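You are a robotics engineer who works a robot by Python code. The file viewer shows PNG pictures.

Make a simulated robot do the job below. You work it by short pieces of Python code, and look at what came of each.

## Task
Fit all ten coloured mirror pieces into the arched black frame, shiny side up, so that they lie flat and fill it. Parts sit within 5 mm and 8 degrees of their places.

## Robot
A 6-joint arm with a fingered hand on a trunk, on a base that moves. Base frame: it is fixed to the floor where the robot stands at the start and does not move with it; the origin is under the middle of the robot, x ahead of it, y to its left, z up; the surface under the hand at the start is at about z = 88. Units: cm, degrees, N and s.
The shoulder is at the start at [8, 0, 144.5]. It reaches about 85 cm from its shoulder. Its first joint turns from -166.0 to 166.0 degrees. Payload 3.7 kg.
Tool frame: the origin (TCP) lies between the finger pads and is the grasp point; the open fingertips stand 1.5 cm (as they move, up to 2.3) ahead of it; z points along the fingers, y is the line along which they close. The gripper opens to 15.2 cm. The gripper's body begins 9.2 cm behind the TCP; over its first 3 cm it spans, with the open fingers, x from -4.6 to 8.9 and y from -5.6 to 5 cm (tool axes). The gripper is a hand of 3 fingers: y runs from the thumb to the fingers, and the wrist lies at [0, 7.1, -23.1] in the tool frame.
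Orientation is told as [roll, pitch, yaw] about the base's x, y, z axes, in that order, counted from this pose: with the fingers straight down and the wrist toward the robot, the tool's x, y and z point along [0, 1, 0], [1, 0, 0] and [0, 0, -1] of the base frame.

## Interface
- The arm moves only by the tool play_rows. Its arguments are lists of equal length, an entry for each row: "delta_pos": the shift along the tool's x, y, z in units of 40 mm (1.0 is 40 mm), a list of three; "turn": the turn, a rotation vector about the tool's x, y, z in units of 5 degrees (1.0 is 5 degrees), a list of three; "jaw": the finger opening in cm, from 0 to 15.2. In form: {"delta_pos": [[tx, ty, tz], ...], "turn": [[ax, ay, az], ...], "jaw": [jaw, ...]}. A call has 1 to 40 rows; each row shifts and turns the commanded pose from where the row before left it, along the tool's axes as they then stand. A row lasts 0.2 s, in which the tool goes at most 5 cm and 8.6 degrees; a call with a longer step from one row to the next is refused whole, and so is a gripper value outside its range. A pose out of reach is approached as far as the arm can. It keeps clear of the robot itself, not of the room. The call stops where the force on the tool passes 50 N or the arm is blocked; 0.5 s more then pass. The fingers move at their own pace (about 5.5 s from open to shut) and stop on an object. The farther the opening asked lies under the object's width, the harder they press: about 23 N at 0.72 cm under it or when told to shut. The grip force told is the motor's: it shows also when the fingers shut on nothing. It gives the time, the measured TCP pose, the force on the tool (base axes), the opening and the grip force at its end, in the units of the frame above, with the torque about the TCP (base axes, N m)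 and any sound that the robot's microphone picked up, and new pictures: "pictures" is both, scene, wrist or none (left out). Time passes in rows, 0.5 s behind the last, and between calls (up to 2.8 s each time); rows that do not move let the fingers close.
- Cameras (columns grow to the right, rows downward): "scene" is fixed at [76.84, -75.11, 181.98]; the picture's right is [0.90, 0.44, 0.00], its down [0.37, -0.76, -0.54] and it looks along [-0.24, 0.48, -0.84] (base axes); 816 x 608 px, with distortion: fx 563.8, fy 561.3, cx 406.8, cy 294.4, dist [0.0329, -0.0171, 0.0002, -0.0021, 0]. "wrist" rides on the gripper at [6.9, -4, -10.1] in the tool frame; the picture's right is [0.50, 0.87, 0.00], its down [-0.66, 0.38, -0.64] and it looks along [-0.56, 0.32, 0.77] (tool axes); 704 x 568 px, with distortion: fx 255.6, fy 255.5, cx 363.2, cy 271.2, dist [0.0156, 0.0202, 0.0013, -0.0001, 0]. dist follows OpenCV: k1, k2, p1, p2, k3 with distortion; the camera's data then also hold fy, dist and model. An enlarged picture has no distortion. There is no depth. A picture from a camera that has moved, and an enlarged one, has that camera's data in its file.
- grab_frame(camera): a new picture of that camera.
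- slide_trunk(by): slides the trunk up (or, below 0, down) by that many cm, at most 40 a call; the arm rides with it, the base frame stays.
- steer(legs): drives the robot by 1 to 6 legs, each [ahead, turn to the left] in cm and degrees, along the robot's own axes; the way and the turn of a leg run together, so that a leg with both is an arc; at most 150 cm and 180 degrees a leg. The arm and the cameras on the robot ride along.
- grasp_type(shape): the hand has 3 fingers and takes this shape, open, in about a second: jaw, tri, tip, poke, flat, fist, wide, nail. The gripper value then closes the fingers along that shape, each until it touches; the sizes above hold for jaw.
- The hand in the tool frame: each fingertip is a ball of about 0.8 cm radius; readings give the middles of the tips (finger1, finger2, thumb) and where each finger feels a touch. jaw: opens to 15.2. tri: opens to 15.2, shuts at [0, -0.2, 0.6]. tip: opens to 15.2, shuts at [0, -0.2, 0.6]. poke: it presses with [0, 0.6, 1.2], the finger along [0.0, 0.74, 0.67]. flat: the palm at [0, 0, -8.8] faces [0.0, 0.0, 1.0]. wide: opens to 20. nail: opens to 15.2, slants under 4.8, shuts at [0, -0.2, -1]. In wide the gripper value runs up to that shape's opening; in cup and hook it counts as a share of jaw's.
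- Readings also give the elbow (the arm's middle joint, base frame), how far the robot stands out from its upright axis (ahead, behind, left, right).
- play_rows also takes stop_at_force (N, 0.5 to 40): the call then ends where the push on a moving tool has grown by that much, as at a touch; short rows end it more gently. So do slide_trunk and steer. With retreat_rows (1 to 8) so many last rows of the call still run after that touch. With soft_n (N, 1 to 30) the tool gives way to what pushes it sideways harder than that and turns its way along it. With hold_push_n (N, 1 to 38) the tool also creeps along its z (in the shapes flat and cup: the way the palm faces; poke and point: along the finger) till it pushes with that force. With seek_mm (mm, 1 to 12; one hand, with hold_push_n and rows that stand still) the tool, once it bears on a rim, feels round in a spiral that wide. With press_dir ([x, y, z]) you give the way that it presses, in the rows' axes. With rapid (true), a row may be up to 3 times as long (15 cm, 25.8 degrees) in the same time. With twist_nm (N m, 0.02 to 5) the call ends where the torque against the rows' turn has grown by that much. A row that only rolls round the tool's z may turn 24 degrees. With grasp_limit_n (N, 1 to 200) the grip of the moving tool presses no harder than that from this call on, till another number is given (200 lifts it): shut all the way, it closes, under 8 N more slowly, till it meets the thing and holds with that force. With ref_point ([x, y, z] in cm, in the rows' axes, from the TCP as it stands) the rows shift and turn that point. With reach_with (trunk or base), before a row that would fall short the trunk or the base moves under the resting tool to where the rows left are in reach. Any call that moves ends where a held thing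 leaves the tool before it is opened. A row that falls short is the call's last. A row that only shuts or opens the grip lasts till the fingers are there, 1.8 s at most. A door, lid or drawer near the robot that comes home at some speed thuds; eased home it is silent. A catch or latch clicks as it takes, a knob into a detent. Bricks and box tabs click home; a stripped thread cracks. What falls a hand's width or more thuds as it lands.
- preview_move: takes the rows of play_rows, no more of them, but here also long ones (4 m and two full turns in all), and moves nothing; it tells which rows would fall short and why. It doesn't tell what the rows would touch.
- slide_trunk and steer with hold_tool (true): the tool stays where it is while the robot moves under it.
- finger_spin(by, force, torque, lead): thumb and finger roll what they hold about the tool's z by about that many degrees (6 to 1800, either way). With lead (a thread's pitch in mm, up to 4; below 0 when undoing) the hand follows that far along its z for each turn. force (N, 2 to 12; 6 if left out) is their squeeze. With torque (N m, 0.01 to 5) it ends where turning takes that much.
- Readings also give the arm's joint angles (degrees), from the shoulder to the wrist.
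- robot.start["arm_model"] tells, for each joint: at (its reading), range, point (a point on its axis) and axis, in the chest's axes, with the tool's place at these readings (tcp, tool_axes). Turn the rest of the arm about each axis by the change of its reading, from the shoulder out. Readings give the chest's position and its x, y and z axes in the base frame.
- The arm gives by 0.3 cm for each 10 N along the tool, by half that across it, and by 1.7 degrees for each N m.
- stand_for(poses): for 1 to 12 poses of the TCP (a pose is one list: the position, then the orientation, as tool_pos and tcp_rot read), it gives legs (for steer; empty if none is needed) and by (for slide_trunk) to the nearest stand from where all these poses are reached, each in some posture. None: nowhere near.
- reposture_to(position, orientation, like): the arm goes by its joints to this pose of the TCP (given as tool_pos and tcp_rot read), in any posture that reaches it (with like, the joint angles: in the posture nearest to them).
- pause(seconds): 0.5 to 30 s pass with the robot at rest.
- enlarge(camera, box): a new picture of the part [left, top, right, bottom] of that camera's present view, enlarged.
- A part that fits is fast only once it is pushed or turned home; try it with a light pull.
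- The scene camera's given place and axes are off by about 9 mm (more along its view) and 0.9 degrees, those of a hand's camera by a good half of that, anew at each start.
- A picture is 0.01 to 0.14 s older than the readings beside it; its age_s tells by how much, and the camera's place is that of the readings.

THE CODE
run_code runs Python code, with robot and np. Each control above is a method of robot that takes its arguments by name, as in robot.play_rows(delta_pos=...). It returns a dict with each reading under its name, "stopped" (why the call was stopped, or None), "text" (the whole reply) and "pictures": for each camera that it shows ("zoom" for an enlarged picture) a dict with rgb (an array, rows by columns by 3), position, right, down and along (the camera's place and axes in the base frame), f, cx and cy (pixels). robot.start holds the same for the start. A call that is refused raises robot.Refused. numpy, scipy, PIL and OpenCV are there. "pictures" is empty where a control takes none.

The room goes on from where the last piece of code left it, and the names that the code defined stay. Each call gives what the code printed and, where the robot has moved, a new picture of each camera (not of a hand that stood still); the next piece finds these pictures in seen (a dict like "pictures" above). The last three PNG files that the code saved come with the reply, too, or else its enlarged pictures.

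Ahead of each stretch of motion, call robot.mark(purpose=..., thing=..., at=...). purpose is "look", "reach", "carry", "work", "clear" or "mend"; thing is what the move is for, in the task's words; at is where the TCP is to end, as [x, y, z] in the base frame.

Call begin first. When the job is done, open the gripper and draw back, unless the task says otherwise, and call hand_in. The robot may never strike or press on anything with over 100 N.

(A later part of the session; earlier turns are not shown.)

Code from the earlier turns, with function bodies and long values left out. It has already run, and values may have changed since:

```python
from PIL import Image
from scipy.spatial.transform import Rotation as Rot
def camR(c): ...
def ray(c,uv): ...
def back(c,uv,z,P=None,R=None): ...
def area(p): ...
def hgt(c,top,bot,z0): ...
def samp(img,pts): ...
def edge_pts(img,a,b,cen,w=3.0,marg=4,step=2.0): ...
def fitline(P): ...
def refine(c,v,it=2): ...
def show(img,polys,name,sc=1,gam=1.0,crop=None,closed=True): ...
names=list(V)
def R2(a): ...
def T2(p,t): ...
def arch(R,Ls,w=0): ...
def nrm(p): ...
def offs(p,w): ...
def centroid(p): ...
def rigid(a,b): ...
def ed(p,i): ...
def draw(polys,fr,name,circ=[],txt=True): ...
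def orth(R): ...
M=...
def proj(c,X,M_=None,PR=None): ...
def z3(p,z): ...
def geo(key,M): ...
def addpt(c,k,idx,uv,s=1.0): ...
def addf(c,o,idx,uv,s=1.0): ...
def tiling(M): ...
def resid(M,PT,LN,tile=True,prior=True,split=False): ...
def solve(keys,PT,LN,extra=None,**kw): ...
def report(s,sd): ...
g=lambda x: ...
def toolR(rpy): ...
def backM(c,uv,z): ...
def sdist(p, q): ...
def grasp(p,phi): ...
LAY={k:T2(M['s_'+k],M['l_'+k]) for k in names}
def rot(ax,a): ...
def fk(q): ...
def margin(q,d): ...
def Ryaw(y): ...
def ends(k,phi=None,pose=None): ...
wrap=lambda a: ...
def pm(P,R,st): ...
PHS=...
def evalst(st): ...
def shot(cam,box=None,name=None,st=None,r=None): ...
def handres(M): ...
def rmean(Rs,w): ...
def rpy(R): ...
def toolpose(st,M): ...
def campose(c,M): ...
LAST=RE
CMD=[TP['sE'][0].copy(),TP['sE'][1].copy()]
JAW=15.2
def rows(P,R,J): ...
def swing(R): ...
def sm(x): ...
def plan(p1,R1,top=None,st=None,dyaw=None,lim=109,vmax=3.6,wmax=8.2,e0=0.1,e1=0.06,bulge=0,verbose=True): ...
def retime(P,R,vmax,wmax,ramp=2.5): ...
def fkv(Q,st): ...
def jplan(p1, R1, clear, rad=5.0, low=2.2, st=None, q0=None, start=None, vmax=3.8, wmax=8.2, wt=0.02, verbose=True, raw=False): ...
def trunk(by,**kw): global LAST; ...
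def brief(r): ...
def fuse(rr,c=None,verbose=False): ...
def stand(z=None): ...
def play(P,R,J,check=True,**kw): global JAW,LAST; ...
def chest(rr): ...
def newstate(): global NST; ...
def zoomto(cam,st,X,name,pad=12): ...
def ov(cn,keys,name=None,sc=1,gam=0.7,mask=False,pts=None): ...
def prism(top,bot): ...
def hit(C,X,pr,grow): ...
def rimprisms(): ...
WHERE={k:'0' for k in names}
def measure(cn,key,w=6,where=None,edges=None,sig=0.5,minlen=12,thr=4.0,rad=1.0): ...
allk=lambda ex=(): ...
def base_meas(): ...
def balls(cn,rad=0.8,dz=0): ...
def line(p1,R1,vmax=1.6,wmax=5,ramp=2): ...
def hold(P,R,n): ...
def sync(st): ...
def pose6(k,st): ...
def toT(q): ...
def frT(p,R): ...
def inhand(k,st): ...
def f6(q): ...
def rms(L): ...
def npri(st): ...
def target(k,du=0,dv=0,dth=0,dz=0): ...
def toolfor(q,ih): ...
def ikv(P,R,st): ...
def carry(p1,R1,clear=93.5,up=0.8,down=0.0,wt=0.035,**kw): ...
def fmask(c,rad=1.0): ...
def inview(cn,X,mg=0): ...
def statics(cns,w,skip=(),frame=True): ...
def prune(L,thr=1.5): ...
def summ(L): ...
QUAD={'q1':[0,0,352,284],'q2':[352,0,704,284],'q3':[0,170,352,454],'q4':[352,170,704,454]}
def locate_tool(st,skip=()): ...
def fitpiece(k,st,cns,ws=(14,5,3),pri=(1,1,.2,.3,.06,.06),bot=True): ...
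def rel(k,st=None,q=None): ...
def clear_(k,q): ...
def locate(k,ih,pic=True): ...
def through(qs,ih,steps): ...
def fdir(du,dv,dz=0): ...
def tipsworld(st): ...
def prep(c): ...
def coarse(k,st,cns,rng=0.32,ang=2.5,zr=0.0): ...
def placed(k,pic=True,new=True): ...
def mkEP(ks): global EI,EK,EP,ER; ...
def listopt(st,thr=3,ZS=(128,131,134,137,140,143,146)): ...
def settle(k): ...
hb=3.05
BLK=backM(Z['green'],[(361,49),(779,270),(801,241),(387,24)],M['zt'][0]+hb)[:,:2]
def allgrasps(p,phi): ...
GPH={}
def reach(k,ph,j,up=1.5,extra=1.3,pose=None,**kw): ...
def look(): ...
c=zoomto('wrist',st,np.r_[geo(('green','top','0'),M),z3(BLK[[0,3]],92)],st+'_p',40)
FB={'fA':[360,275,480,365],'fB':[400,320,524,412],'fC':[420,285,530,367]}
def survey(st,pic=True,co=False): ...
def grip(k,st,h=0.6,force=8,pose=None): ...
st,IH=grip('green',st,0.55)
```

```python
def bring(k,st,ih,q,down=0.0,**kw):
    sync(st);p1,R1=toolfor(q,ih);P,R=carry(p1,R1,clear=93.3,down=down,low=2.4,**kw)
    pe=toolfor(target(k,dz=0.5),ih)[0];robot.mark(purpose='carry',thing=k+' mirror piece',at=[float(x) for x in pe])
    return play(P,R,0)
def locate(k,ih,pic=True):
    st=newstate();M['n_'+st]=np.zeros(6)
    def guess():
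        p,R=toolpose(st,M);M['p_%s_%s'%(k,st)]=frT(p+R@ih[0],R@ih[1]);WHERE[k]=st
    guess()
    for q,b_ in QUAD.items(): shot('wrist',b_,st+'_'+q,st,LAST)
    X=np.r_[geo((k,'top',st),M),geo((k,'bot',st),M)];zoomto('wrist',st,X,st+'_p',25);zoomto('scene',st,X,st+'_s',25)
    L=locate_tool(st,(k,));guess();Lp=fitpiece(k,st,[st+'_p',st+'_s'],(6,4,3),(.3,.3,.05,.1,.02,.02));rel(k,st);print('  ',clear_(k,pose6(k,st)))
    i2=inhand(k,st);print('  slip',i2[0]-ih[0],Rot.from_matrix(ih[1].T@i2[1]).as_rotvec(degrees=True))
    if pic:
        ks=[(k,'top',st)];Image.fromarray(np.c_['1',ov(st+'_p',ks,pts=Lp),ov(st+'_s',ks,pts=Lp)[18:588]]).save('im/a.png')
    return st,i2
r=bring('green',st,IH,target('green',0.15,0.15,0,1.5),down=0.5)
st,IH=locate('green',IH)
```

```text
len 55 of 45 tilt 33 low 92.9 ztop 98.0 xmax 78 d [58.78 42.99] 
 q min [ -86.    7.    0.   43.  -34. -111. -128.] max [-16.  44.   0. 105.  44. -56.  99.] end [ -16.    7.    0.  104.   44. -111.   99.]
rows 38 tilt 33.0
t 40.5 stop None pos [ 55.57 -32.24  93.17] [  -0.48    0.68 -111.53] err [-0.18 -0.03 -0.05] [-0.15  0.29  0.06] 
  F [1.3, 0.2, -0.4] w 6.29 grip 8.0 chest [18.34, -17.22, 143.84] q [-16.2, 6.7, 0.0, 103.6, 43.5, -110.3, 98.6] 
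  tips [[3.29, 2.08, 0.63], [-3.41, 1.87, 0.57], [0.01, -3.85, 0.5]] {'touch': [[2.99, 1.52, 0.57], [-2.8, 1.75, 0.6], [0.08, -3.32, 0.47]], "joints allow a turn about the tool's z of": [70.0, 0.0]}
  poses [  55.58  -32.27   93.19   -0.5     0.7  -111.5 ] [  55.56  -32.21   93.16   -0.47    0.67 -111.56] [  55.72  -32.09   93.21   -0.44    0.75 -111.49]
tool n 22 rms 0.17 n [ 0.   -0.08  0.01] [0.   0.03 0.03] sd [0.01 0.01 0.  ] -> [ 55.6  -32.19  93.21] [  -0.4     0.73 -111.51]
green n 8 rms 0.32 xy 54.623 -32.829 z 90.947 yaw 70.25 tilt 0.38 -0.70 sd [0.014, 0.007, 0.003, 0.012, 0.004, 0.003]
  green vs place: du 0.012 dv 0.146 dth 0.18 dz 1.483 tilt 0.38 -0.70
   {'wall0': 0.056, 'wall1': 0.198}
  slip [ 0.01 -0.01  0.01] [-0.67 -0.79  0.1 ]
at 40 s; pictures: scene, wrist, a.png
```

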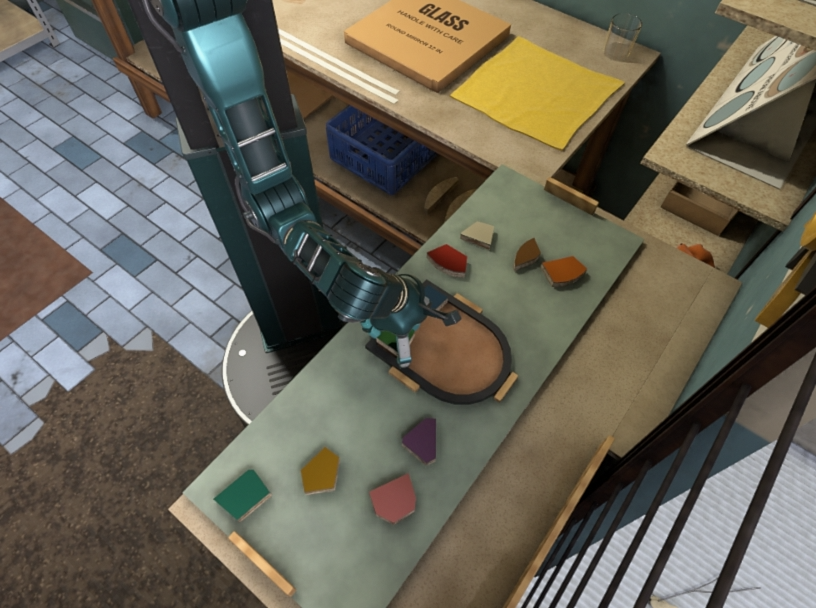

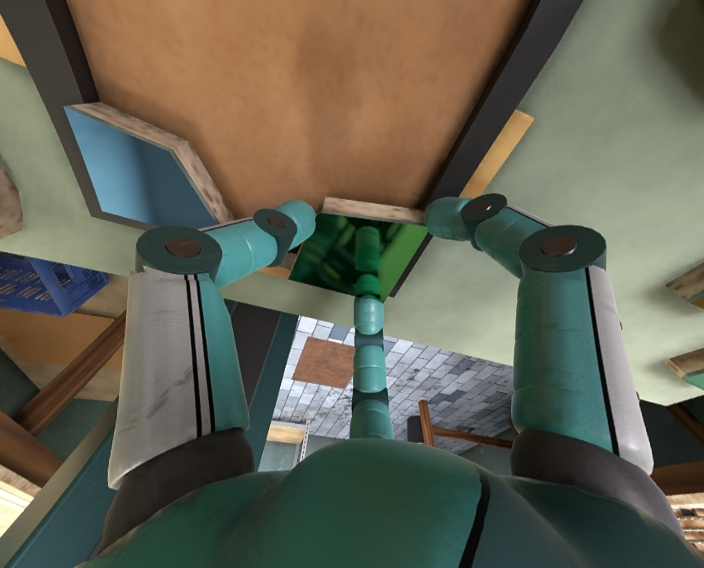

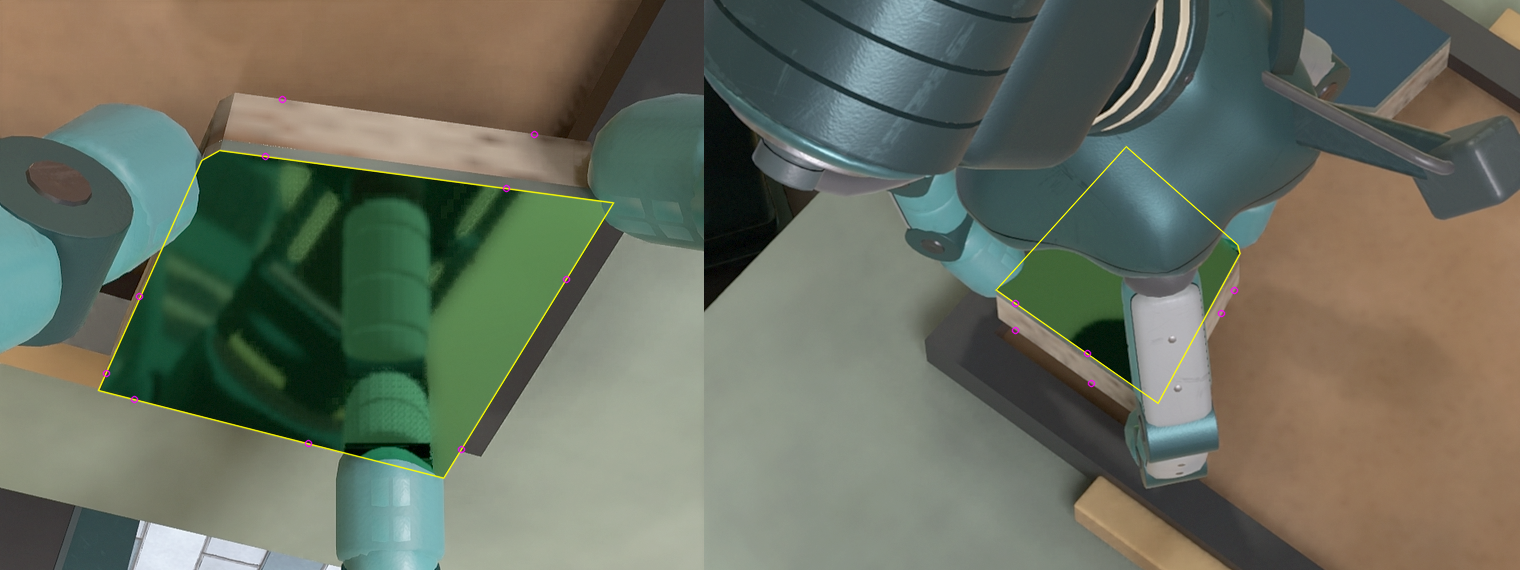

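```python
sync(st)
P,R=through([target('green',.09,.07,0,0.95),target('green',.05,.04,0,0.58),target('green',-0.04,-0.04,0,0.42)],IH,[2,2,2])
r=play(P,R,0,stop_at_force=3.0)
st,IH=locate('green',IH)
```

```text
t 42.2 stop None pos [ 55.58 -32.2   92.17] [  -0.83    0.34 -112.  ] err [0.04 0.14 0.04] [ 0.18 -0.16 -0.31] 
  F [-0.1, -0.3, -1.1] w 6.28 grip 7.8 chest [18.32, -17.26, 143.84] q [-16.4, 6.6, 0.0, 101.7, 42.6, -108.7, 97.7] 
  tips [[3.29, 2.08, 0.63], [-3.41, 1.87, 0.57], [0.01, -3.85, 0.5]] {'touch': [[2.99, 1.51, 0.62], [-2.73, 1.79, 0.58], [-0.05, -3.25, 0.52]], "joints allow a turn about the tool's z of": [70.0, -10.0]}
  poses [  55.52  -32.26   92.13   -0.9     0.4  -112.  ] [  55.64  -32.15   92.21   -0.77    0.29 -112.01] [  55.79  -32.15   92.09   -0.76    0.34 -112.04]
tool n 15 rms 0.21 n [-0.13 -0.03 -0.  ] [-0.02 -0.11  0.1 ] sd [0.02 0.01 0.01] -> [ 55.6  -32.3   92.26] [  -0.74    0.23 -112.01]
green n 7 rms 0.23 xy 54.600 -32.943 z 90.019 yaw 69.68 tilt 0.27 -0.14 sd [0.015, 0.007, 0.003, 0.012, 0.004, 0.003]
  green vs place: du 0.012 dv 0.030 dth -0.38 dz 0.556 tilt 0.27 -0.14
   {'wall0': 0.065, 'wall1': 0.063}
  slip [ 0.   -0.01 -0.01] [ 0.14 -0.19 -0.07]
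at 42 s; pictures: scene, wrist, a.png
```

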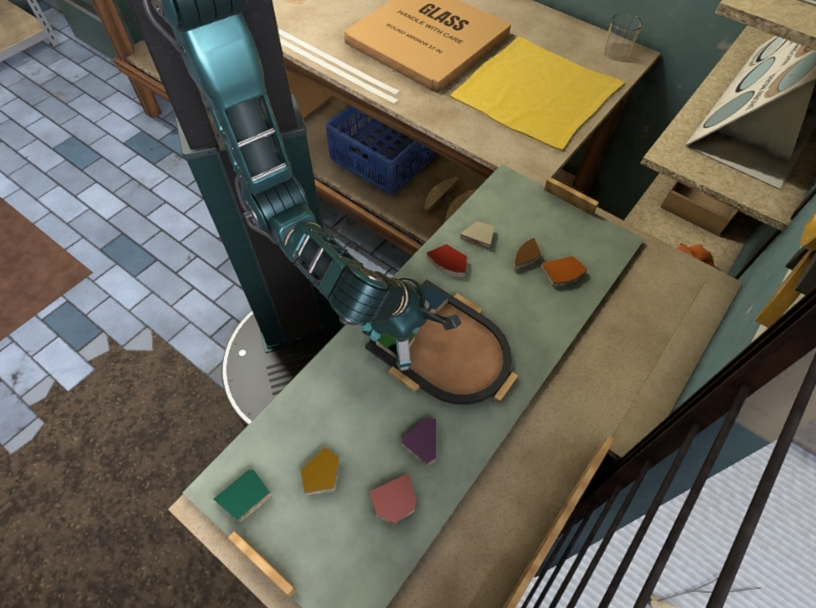

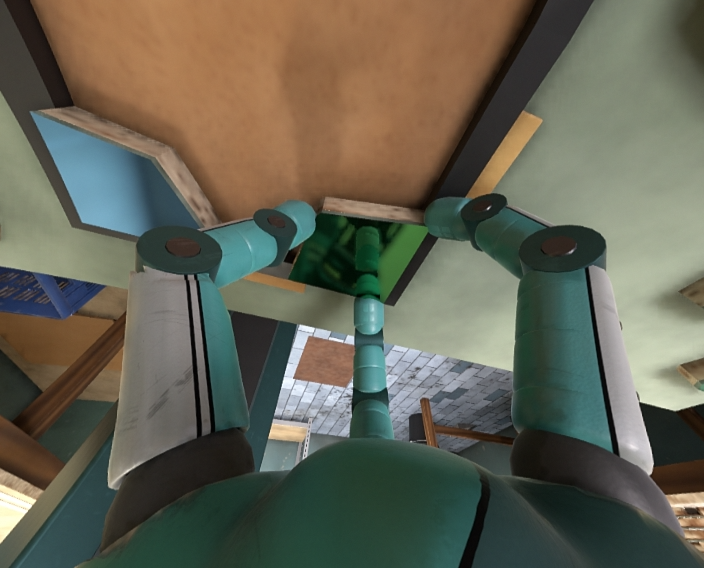

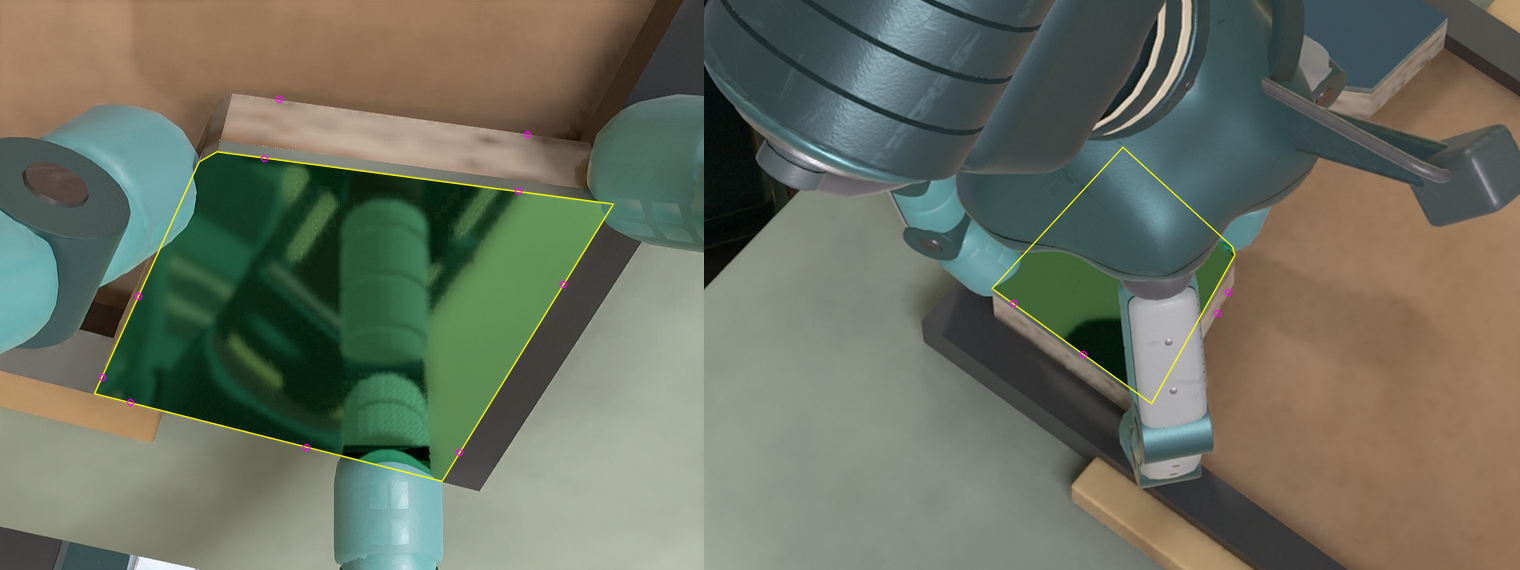

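```python
def release(k,st,ih,qs,steps,extra=0.8):
    sync(st);w=LAST['gripper_width']+extra
    if qs:
        P,R=through(qs,ih,steps);n=len(P);P,R=hold(P,R,2);return play(P,R,[0]*(n+1)+[w])
    return play(np.array([CMD[0]]),np.array([CMD[1]]),w)
r=release('green',st,IH,[target('green',-0.07,-0.07,0,0.4)],[2])
st,L,Lp=placed('green');print(sdist(geo(('green','top',st),M)[:,:2],tipsworld(st)[:,:2])[0])
```

```text
t 43.7 stop None pos [ 55.41 -32.31  92.05] [  -0.95   -0.1  -111.45] err [-0.09  0.05 -0.04] [0.03 0.17 0.18] 
  F [1.1, 0.4, 2.9] w 6.83 grip 0.0 chest [18.3, -17.23, 143.85] q [-16.5, 6.6, 0.0, 101.5, 42.2, -109.1, 97.2] 
  tips [[3.67, 2.03, 0.57], [-3.69, 2.17, 0.66], [0.03, -4.34, 0.56]] {'mean force': [0.55, 0.31, 2.36], 'touch': [[3.67, 1.8, 1.51], None, None], "joints allow a turn about the tool's z of": [70.0, -10.0]}
  poses [  55.37  -32.29   92.05   -0.9    -0.1  -111.5 ] [  55.44  -32.33   92.06   -0.99   -0.11 -111.4 ] [  55.57  -32.23   92.09   -0.91   -0.15 -111.42]
tool n 14 rms 0.18 n [-0.03 -0.04  0.01] [ 0.01 -0.05  0.03] sd [0.01 0.01 0.01] -> [ 55.44 -32.35  92.09] [  -0.89   -0.13 -111.44]
green n 7 rms 0.13 xy 54.522 -32.936 z 89.458 yaw 70.18 tilt -0.17 -0.16 sd [0.014, 0.007, 0.002, 0.012, 0.004, 0.003]
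  green vs place: du -0.065 dv 0.020 dth 0.11 dz -0.005 tilt -0.17 -0.16
{'wall0': -0.015, 'wall1': 0.075}
[0.83 1.01 0.93]
at 44 s; pictures: scene, wrist, a.png
```

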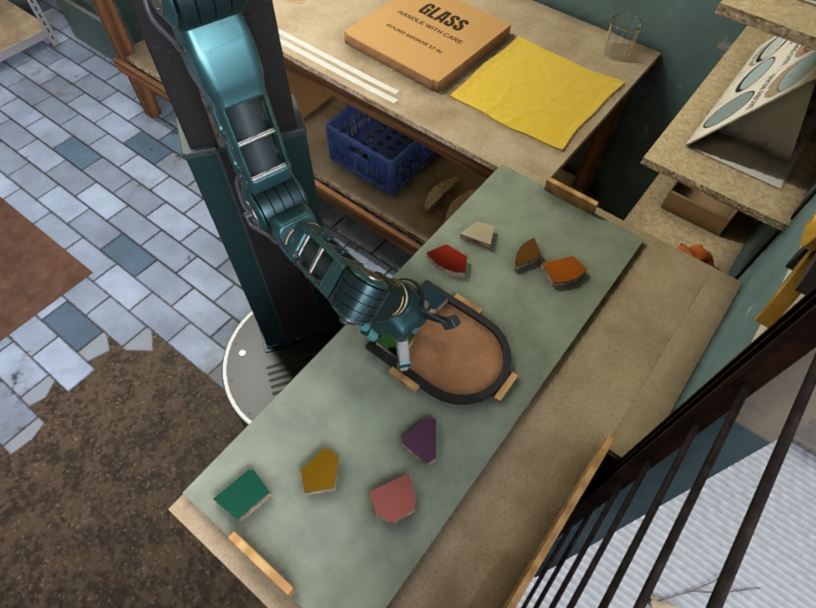

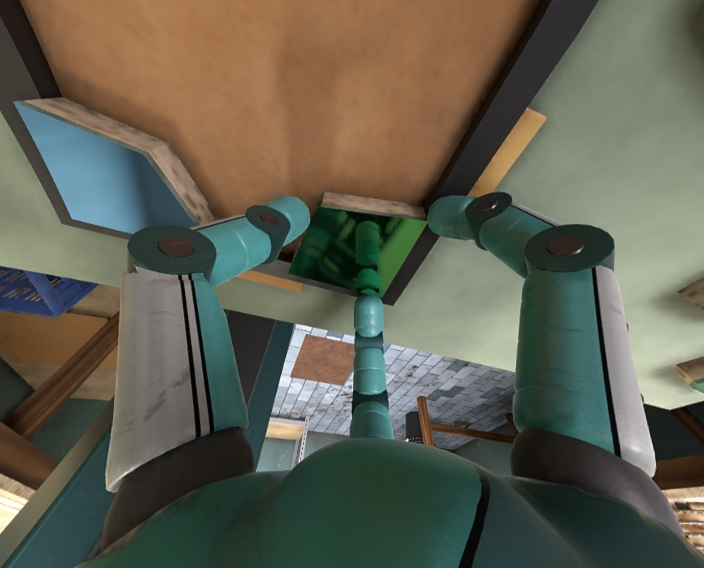

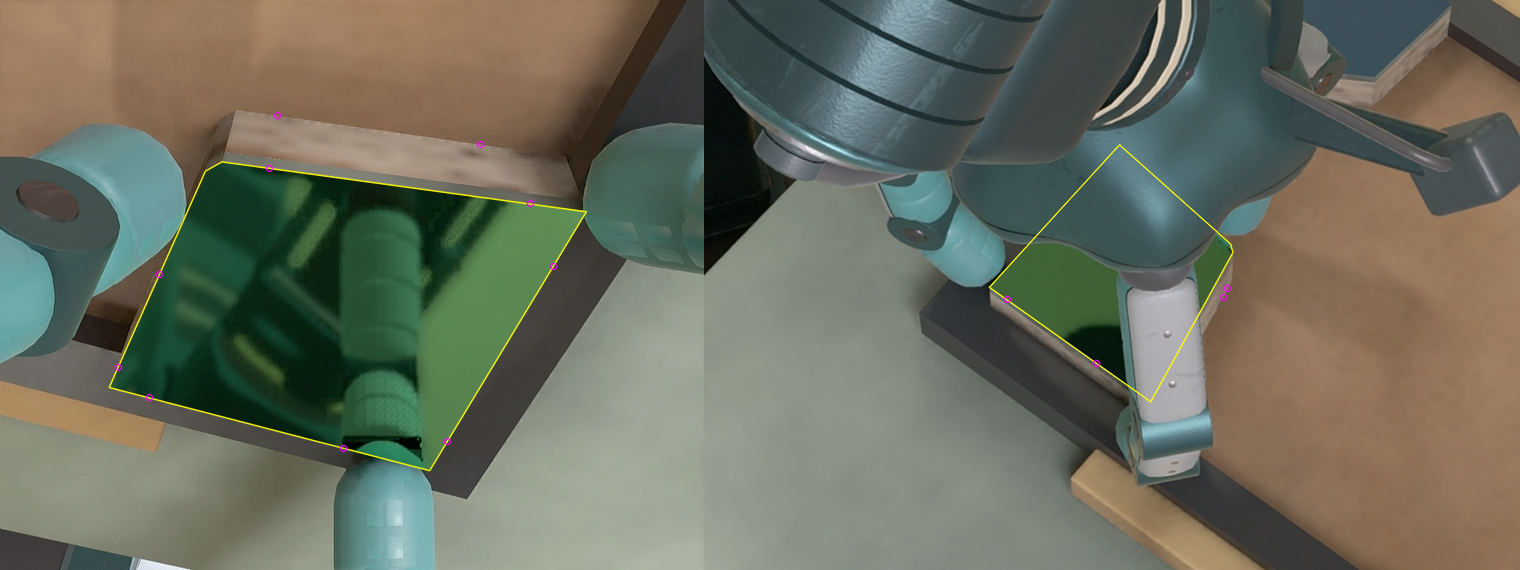

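```python
def nudge(k,st,du,dv,dz=0.1,n=3):
    sync(st);P=np.array([CMD[0]+fdir(du*x,dv*x,dz) for x in np.arange(1,n+1)/n]);R=np.array([CMD[1]]*n)
    robot.mark(purpose='work',thing=k+' mirror piece',at=[float(x) for x in P[-1]])
    return play(P,R,JAW,stop_at_force=4.0)
nudge('green',st,-0.03,-0.33,0.12);settle('green');M['p_green_'+WHERE['green']][:2]+=fdir(0,-0.06)[:2]
reach('pink',88,2)
st,L=look();survey(st);
```

```text
t 44.8 stop None pos [ 55.36 -32.68  92.14] [  -1.03   -0.09 -111.51] err [ 0.01 -0.01 -0.07] [ 0.09  0.12 -0.07] 
  F [0.4, 1.1, -0.3] w 7.09 grip 0.1 chest [18.33, -17.22, 143.84] q [-15.8, 6.8, 0.0, 101.4, 42.3, -109.6, 96.9] 
  tips [[4.09, 2.34, 0.67], [-3.69, 2.17, 0.66], [0.03, -4.34, 0.56]] {'touch': [None, None, [-0.01, -3.68, 0.68]], "joints allow a turn about the tool's z of": [80.0, -10.0]}
len 28 of 27 tilt 1 low 93.0 ztop 95.4 xmax 68 d [42.98 58.22] 
 q min [ -16.    7.    0.   47.   37. -112.   99.] max [ -1.  42.   0. 104.  43. -72. 112.] end [ -1.  42.   0.  47.  37. -72. 110.]
rows 10 tilt 1.0
t 47.3 stop None pos [ 67.49 -56.57  93.38] [  -0.16    0.19 -160.86] err [-0.05 -0.06 -0.08] [ 0.21 -0.13  0.01] 
  F [0.0, -0.3, 0.5] w 7.0 grip 0.0 chest [18.32, -17.27, 143.84] q [-0.7, 41.9, 0.0, 46.2, 37.5, -71.9, 109.8] 
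  tips [[3.79, 2.2, 0.57], [-3.79, 2.24, 0.68], [-0.09, -4.42, 0.62]] {"joints allow a turn about the tool's z of": [50.0, -20.0]}
  poses [  67.55  -56.53   93.39   -0.1     0.2  -160.8 ] [  67.43  -56.62   93.36   -0.22    0.18 -160.92] [  67.61  -56.51   93.57   -0.25    0.23 -160.88]
tool n 30 rms 0.36 n [ 0.1   0.03 -0.04] [-0.07 -0.01 -0.01] sd [0.01 0.01 0.01] -> [ 67.45 -56.58  93.4 ] [  -0.28    0.2  -160.9 ]
frame n 33 rms 0.16 moved [-0.003, -0.014] 0.01
blue n 8 rms 0.08 xy 55.192 -19.933 z 89.463 yaw -86.87 tilt 0.00 0.00 sd [0.006, 0.007, 0.002]
green n 6 rms 0.18 xy 54.515 -33.007 z 89.463 yaw 70.20 tilt 0.00 0.00 sd [0.006, 0.007, 0.002]
  blue vs place: du -0.068 dv 0.060 dth -0.01 dz 0.000 tilt 0.00 0.00
       {'wall0': -0.009, 'wall14': -0.004}
  green vs place: du -0.058 dv -0.037 dth 0.12 dz 0.000 tilt 0.00 0.00
       {'wall0': -0.009, 'wall1': 0.017}
at 47 s; pictures: scene, wrist, f.png
```

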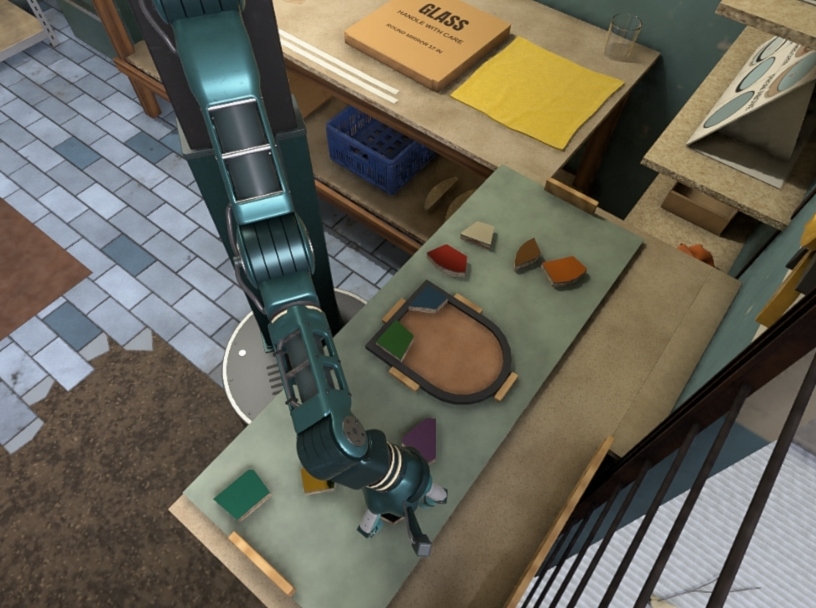

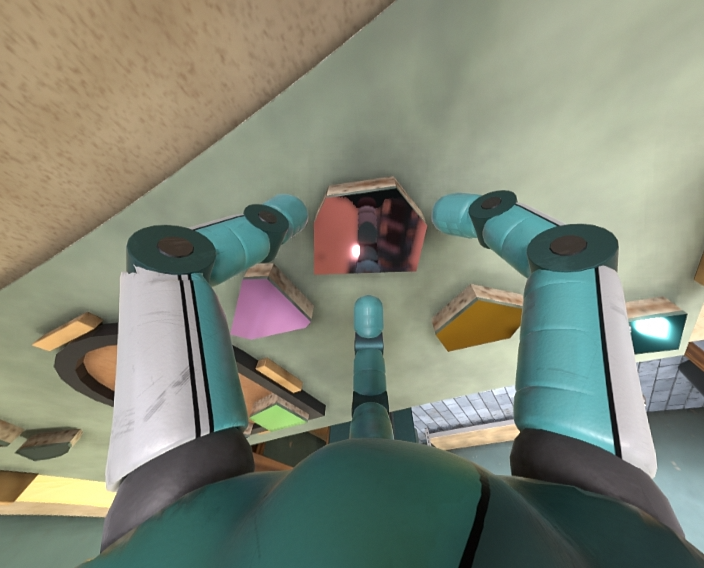

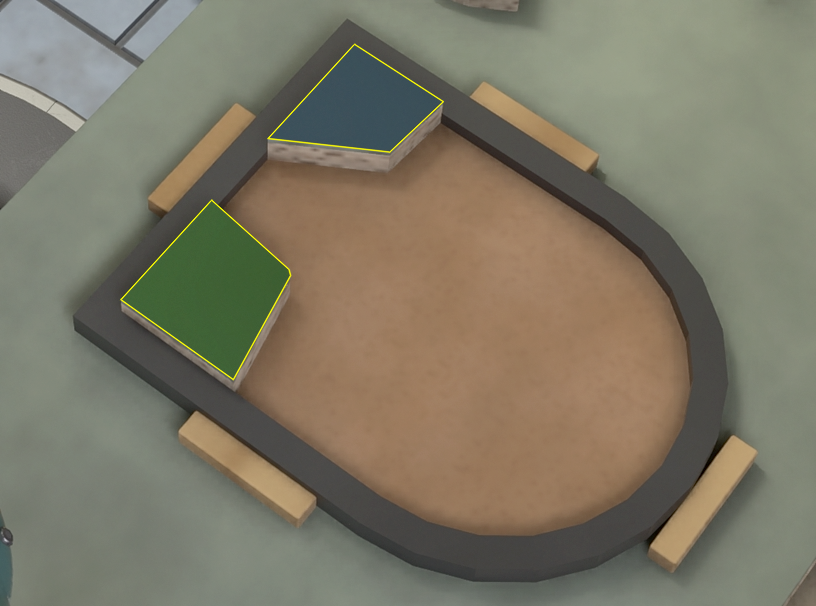

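```python
def sync(st,f=0.6):
    p,R=toolpose(st,M);CMD[:]=[p.copy(),Rot.from_rotvec(f*Rot.from_matrix(R@CMD[1].T).as_rotvec()).as_matrix()@CMD[1]]
GPH['pink']=(91,2);g_=ends('pink',91)[4];print(g_,sdist(LAY['blue'],g_['tips'])[0])
st,IH=grip('pink',st,0.72)
```

```text
{'phi': 91, 'c': array([7.98, 4.76]), 'r': np.float64(3.684594015520293), 'tips': array([[ 7.92,  8.45],
       [ 4.83,  2.87],
       [11.21,  2.98]]), 'edges': array([5, 1, 3]), 'ang': array([-1.  ,  8.03, -2.05]), 'mg': array([3.1 , 1.35, 1.04])} [3.13 1.51 6.84]
t 49.8 stop None pos [ 67.61 -56.54  91.26] [   0.22   -0.22 -157.84] err [ 0.06 -0.05 -0.12] [-0.29  0.12  0.03] 
  F [0.6, -1.0, 0.7] w 5.5 grip 8.4 chest [18.34, -17.27, 143.84] q [-0.9, 44.7, 0.0, 36.0, 39.3, -67.6, 102.4] 
  tips [[3.12, 1.83, 0.64], [-3.13, 1.8, 0.56], [0.0, -3.66, 0.57]] {'mean force': [0.05, 0.14, -0.12], 'touch': [[2.61, 1.63, 0.62], [-2.63, 1.52, 0.54], [-0.01, -2.97, 0.6]], "joints allow a turn about the tool's z of": [50.0, -10.0]}
  poses [  67.63  -56.5    91.25    0.2    -0.3  -157.8 ] [  67.6   -56.58   91.27    0.24   -0.15 -157.89] [  67.71  -56.42   91.25    0.2    -0.13 -157.75]
tool n 15 rms 0.08 n [ 0.02 -0.05  0.02] [-0.02 -0.02  0.04] sd [0.01 0.01 0.01] -> [ 67.61 -56.54  91.3 ] [   0.22   -0.16 -157.8 ]
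pink n 6 rms 0.13 xy 66.027 -57.553 z 88.974 yaw -0.06 tilt 0.05 -0.00 sd [0.012, 0.009, 0.002, 0.014, 0.003, 0.003]
 was xy 65.964 -57.476 z 88.959 yaw 0.00 tilt 0.00 0.00
in hand [0.33 1.84 2.33] tool z 0.6440000358469462
at 50 s; pictures: scene, wrist, a.png
```

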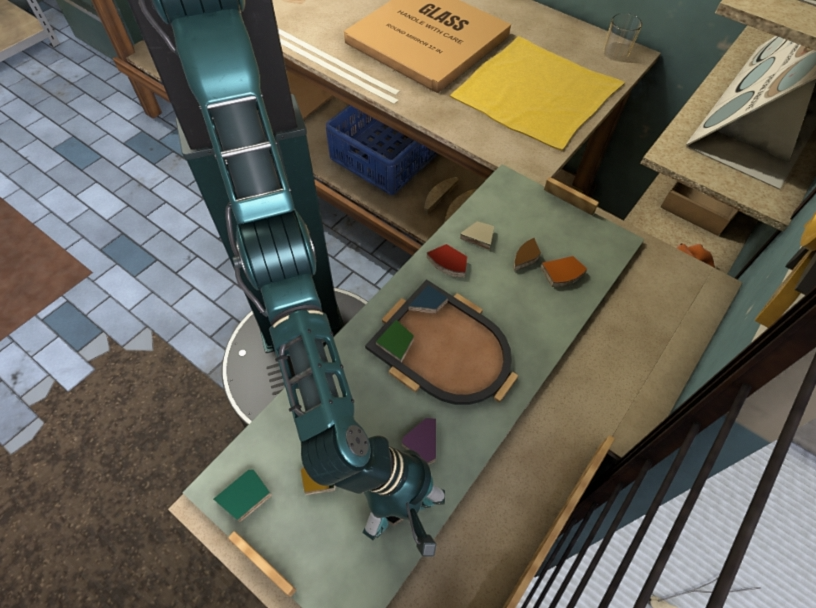

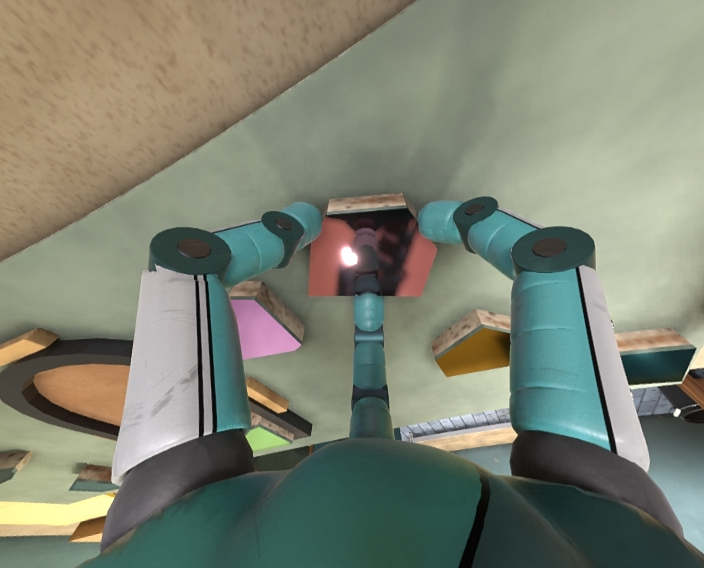

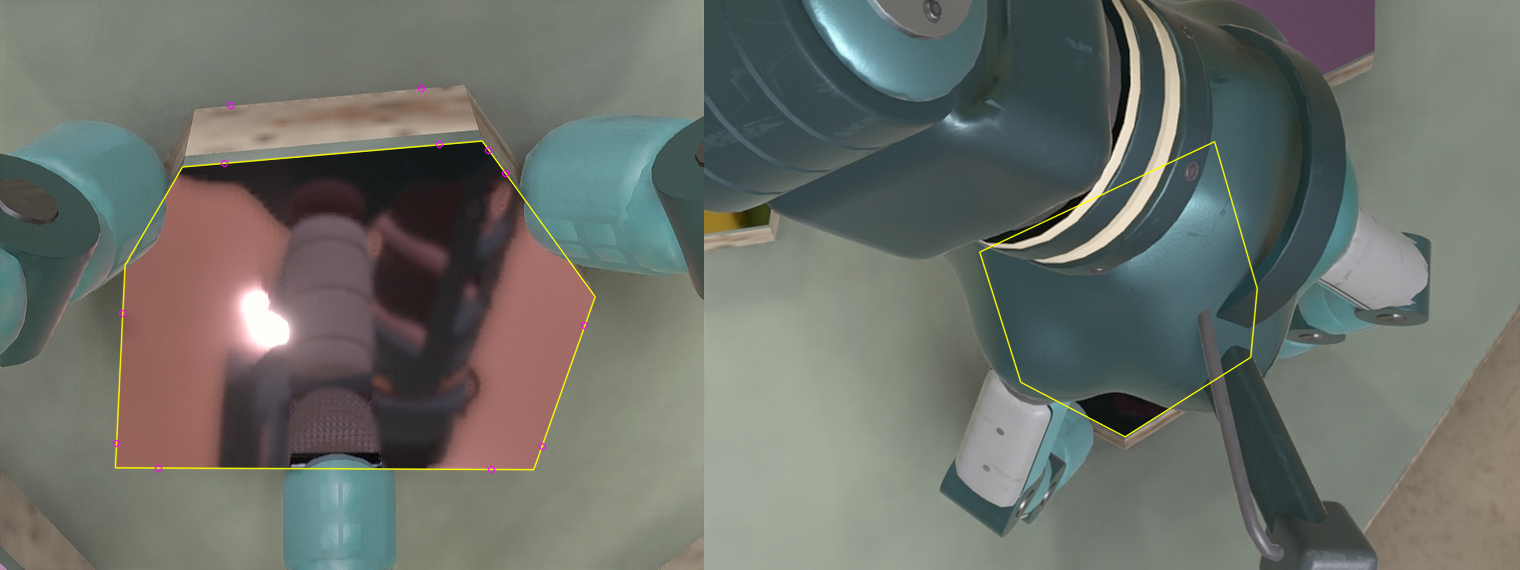

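```python
r=bring('pink',st,IH,target('pink',0.2,-0.15,0,2.3),down=0.0)
st,IH=locate('pink',IH)
```

```text
len 42 of 34 tilt 32 low 92.9 ztop 98.0 xmax 76 d [59.18 43.02] 
 q min [ -53.    8.    0.   40.  -31. -110. -136.] max [ -1.  46.   0. 104.  39. -70. 104.] end [ -53.    8.    0.  104.  -29.  -84. -136.]
rows 39 tilt 32.0
t 58.1 stop None pos [ 62.86 -23.31  94.07] [  0.39  -0.19 139.19] err [ 0.19 -0.02 -0.02] [-0.09  0.09 -0.09] 
  F [0.5, -0.4, -0.5] w 5.49 grip 8.3 chest [18.33, -17.24, 143.84] q [-52.5, 8.4, 0.0, 103.7, -28.9, -84.1, -136.2] 
  tips [[3.12, 1.83, 0.64], [-3.13, 1.8, 0.56], [0.0, -3.66, 0.57]] {'touch': [[2.62, 1.57, 0.6], [-2.65, 1.55, 0.66], [0.0, -2.99, 0.63]], "joints allow a turn about the tool's z of": [50.0, -30.0]}
  poses [ 62.84 -23.28  94.05   0.4   -0.2  139.2 ] [ 62.89 -23.34  94.09   0.37  -0.19 139.19] [ 62.96 -23.19  94.03   0.39  -0.19 139.18]
tool n 43 rms 0.18 n [ 0.04  0.02 -0.01] [-0.03 -0.03  0.02] sd [0.01 0.01 0.  ] -> [ 62.85 -23.32  94.09] [  0.37  -0.23 139.18]
pink n 8 rms 0.32 xy 61.219 -22.379 z 91.770 yaw -63.09 tilt -0.06 0.13 sd [0.006, 0.015, 0.002, 0.016, 0.003, 0.003]
  pink vs place: du 0.375 dv -0.144 dth -0.11 dz 2.306 tilt -0.06 0.13
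   {'wall13': 0.354, 'wall14': 0.201, 'blue': 0.552}
  slip [ 0.    0.   -0.01] [-0.02 -0.01 -0.01]
at 58 s; pictures: scene, wrist, a.png
```

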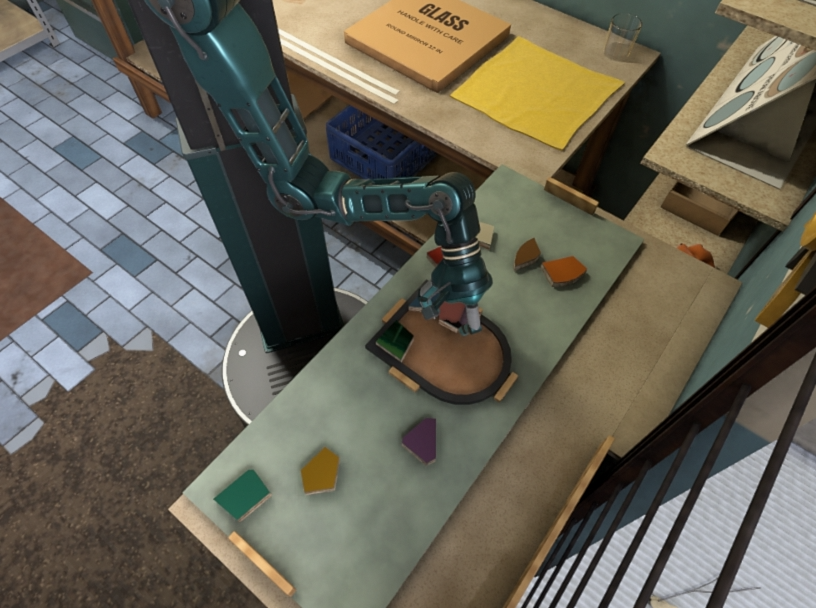

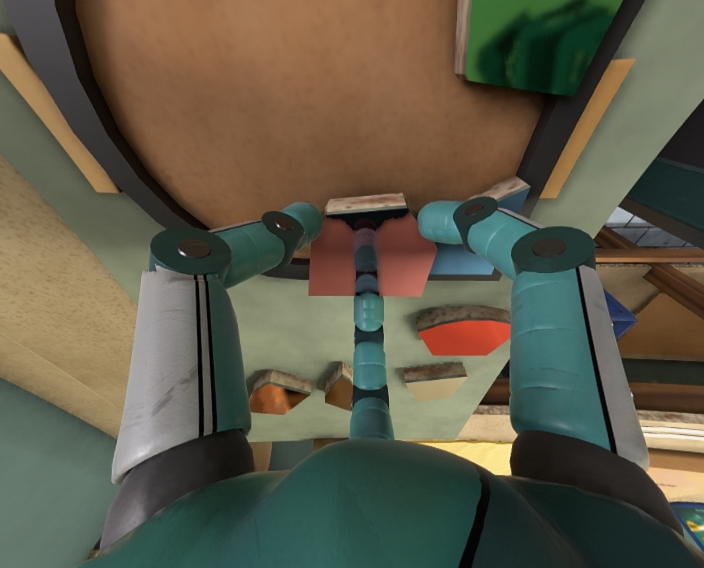

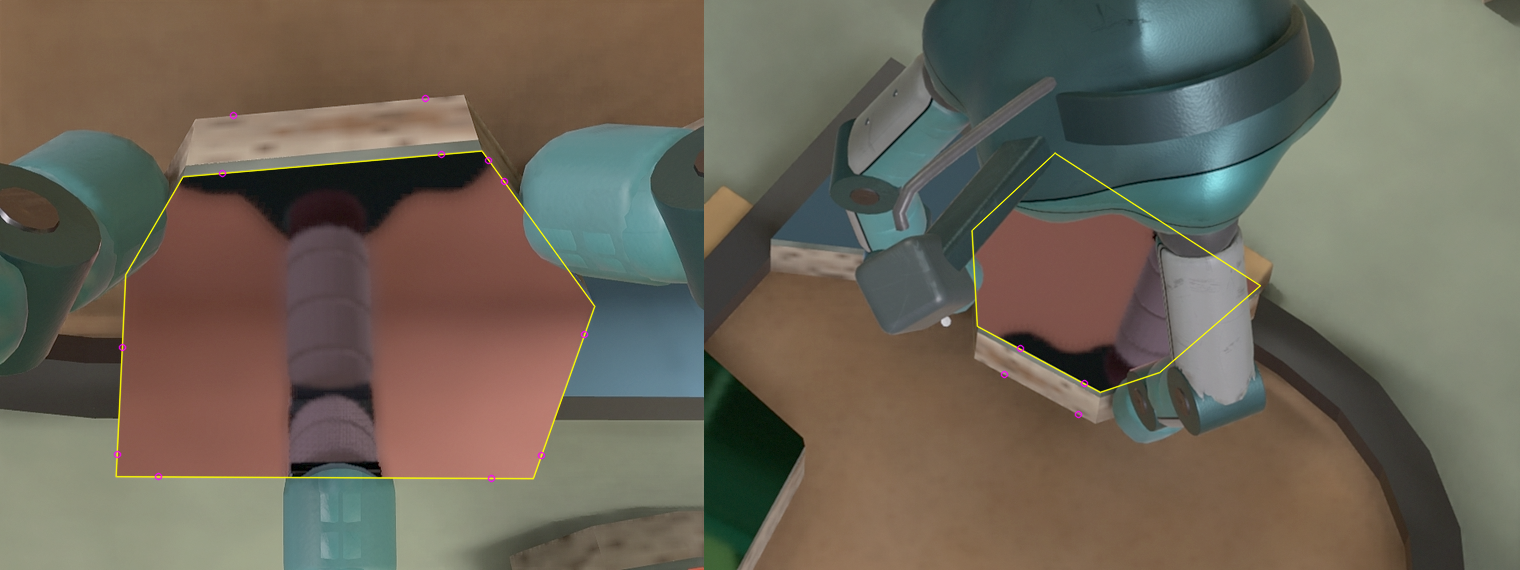

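```python
sync(st)
P,R=through([target('pink',.08,-.08,0,1.5),target('pink',.03,-.06,0,0.65),target('pink',0.0,0.05,0,0.36)],IH,[2,2,2])
r=play(P,R,0,stop_at_force=3.0)
st,IH=locate('pink',IH,False)
```

```text
t 59.8 stop None pos [ 62.44 -22.98  92.15] [  0.33  -0.25 139.12] err [-0.08  0.08  0.01] [-0.02  0.11 -0.17] 
  F [0.0, 0.2, -0.6] w 5.48 grip 8.1 chest [18.34, -17.25, 143.84] q [-53.1, 7.1, 0.0, 101.1, -29.3, -81.0, -133.7] 
  tips [[3.12, 1.83, 0.64], [-3.13, 1.8, 0.56], [0.0, -3.66, 0.57]] {'touch': [[2.58, 1.63, 0.62], [-2.59, 1.46, 0.55], [-0.04, -3.0, 0.64]], "joints allow a turn about the tool's z of": [60.0, -30.0]}
  poses [ 62.42 -22.97  92.16   0.4   -0.2  139.1 ] [ 62.47 -22.98  92.14   0.26  -0.29 139.14] [ 62.61 -22.86  92.22   0.3   -0.23 139.15]
tool n 41 rms 0.16 n [ 0.04  0.06 -0.  ] [-0.01 -0.08 -0.  ] sd [0.01 0.01 0.  ] -> [ 62.46 -23.03  92.16] [  0.33  -0.31 139.12]
pink n 8 rms 0.18 xy 60.827 -22.090 z 89.844 yaw -63.11 tilt -0.11 0.19 sd [0.006, 0.016, 0.002, 0.016, 0.003, 0.003]
  pink vs place: du -0.068 dv 0.057 dth -0.13 dz 0.380 tilt -0.11 0.19
   {'wall13': 0.213, 'wall14': -0.001, 'blue': 0.093}
  slip [ 0.01 -0.01  0.  ] [-0.08 -0.1   0.03]
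at 60 s; pictures: scene, wrist, 205_zoom.png, 206_zoom.png, 207_zoom.png
```

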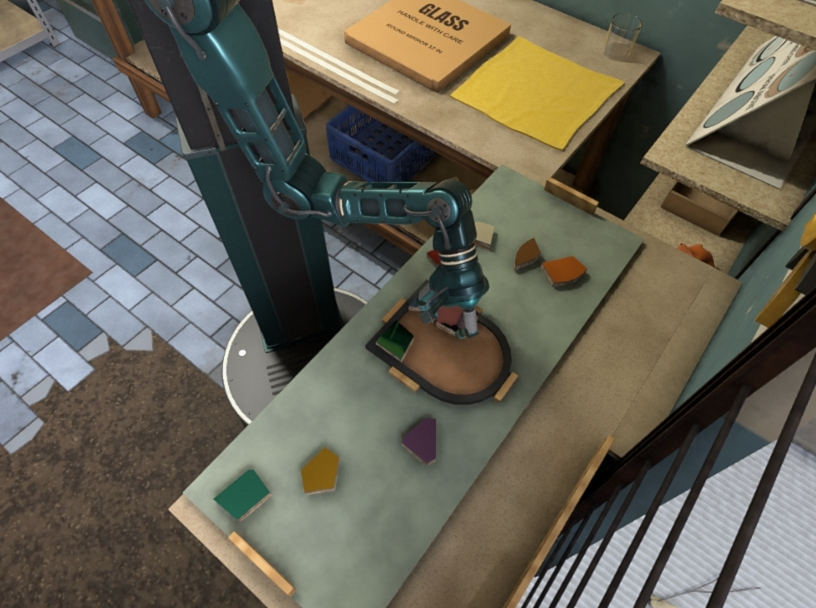

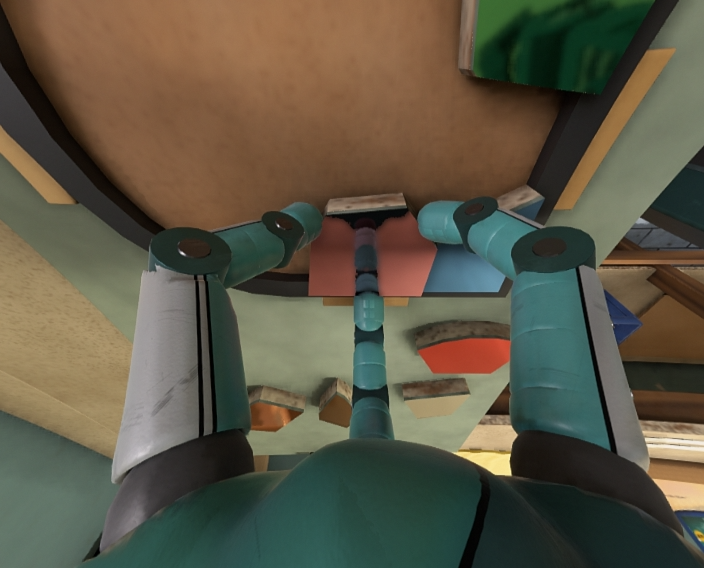

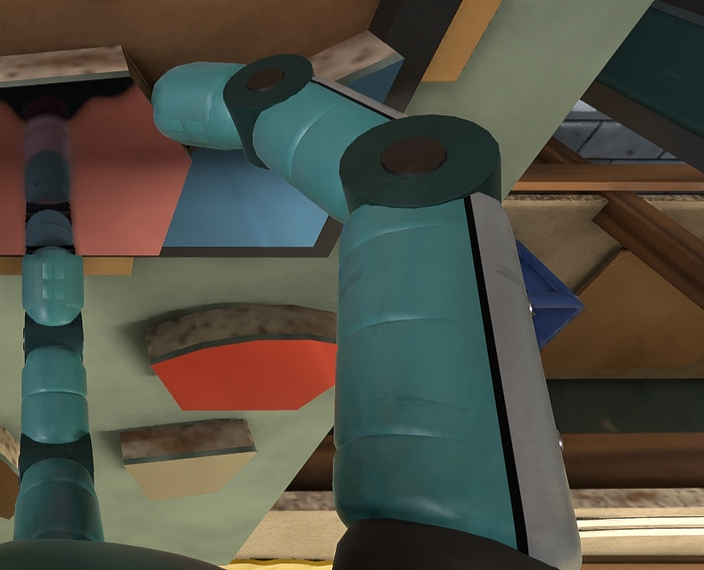

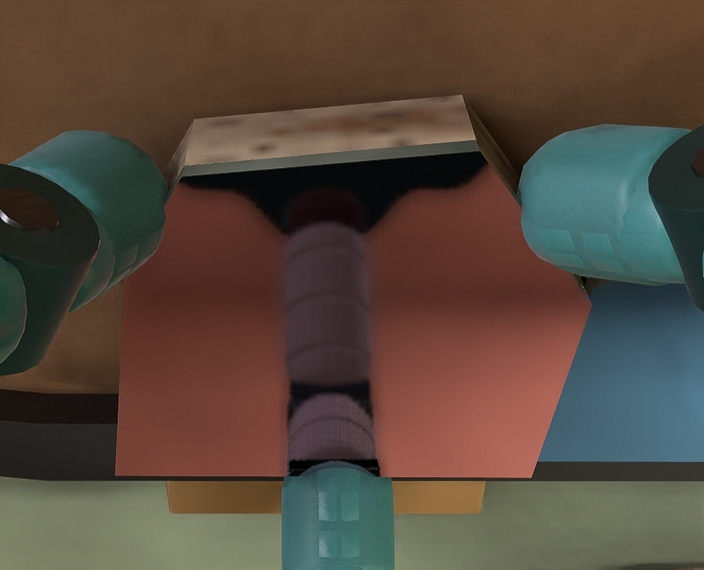

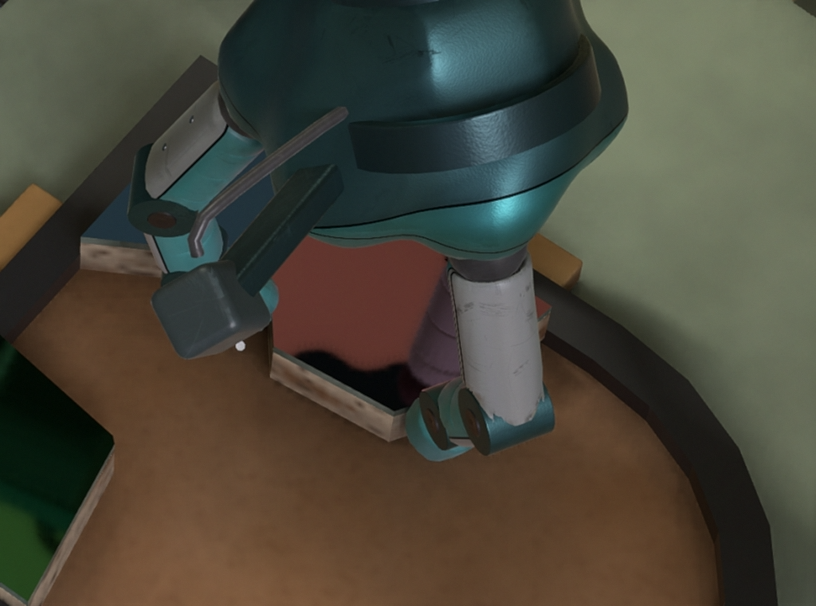

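```python
r=release('pink',st,IH,[target('pink',0.0,0.06,0,0.33)],[1])
st,L,Lp=placed('pink');print(sdist(geo(('pink','top',st),M)[:,:2],tipsworld(st)[:,:2])[0])
```

```text
t 61.1 stop None pos [ 62.46 -22.99  92.1 ] [ -0.2   -0.13 139.09] err [-0.06  0.06 -0.02] [ 0.17 -0.3  -0.16] 
  F [0.4, -0.1, 0.2] w 6.17 grip 0.1 chest [18.32, -17.25, 143.84] q [-52.9, 6.8, 0.0, 101.3, -29.1, -80.5, -133.5] 
  tips [[3.42, 2.07, 0.63], [-3.45, 1.89, 0.58], [-0.03, -3.9, 0.64]] {'mean force': [-0.19, -0.2, -0.13], "joints allow a turn about the tool's z of": [60.0, -30.0]}
  poses [ 62.45 -22.95  92.12  -0.2   -0.1  139.1 ] [ 62.48 -23.02  92.07  -0.19  -0.16 139.09] [ 62.55 -22.83  92.15  -0.18  -0.07 139.2 ]
tool n 33 rms 0.14 n [-0.01  0.02  0.02] [ 0.01 -0.06  0.02] sd [0.01 0.01 0.  ] -> [ 62.49 -23.02  92.12] [ -0.17  -0.13 139.13]
pink n 10 rms 0.13 xy 60.829 -22.106 z 89.476 yaw -63.60 tilt -0.08 0.03 sd [0.006, 0.013, 0.002, 0.014, 0.003, 0.003]
  pink vs place: du -0.063 dv 0.042 dth -0.62 dz 0.013 tilt -0.08 0.03
{'wall13': 0.27, 'wall14': 0.002, 'blue': 0.089}
[0.91 1.03 0.91]
at 61 s; pictures: scene, wrist, a.png
```

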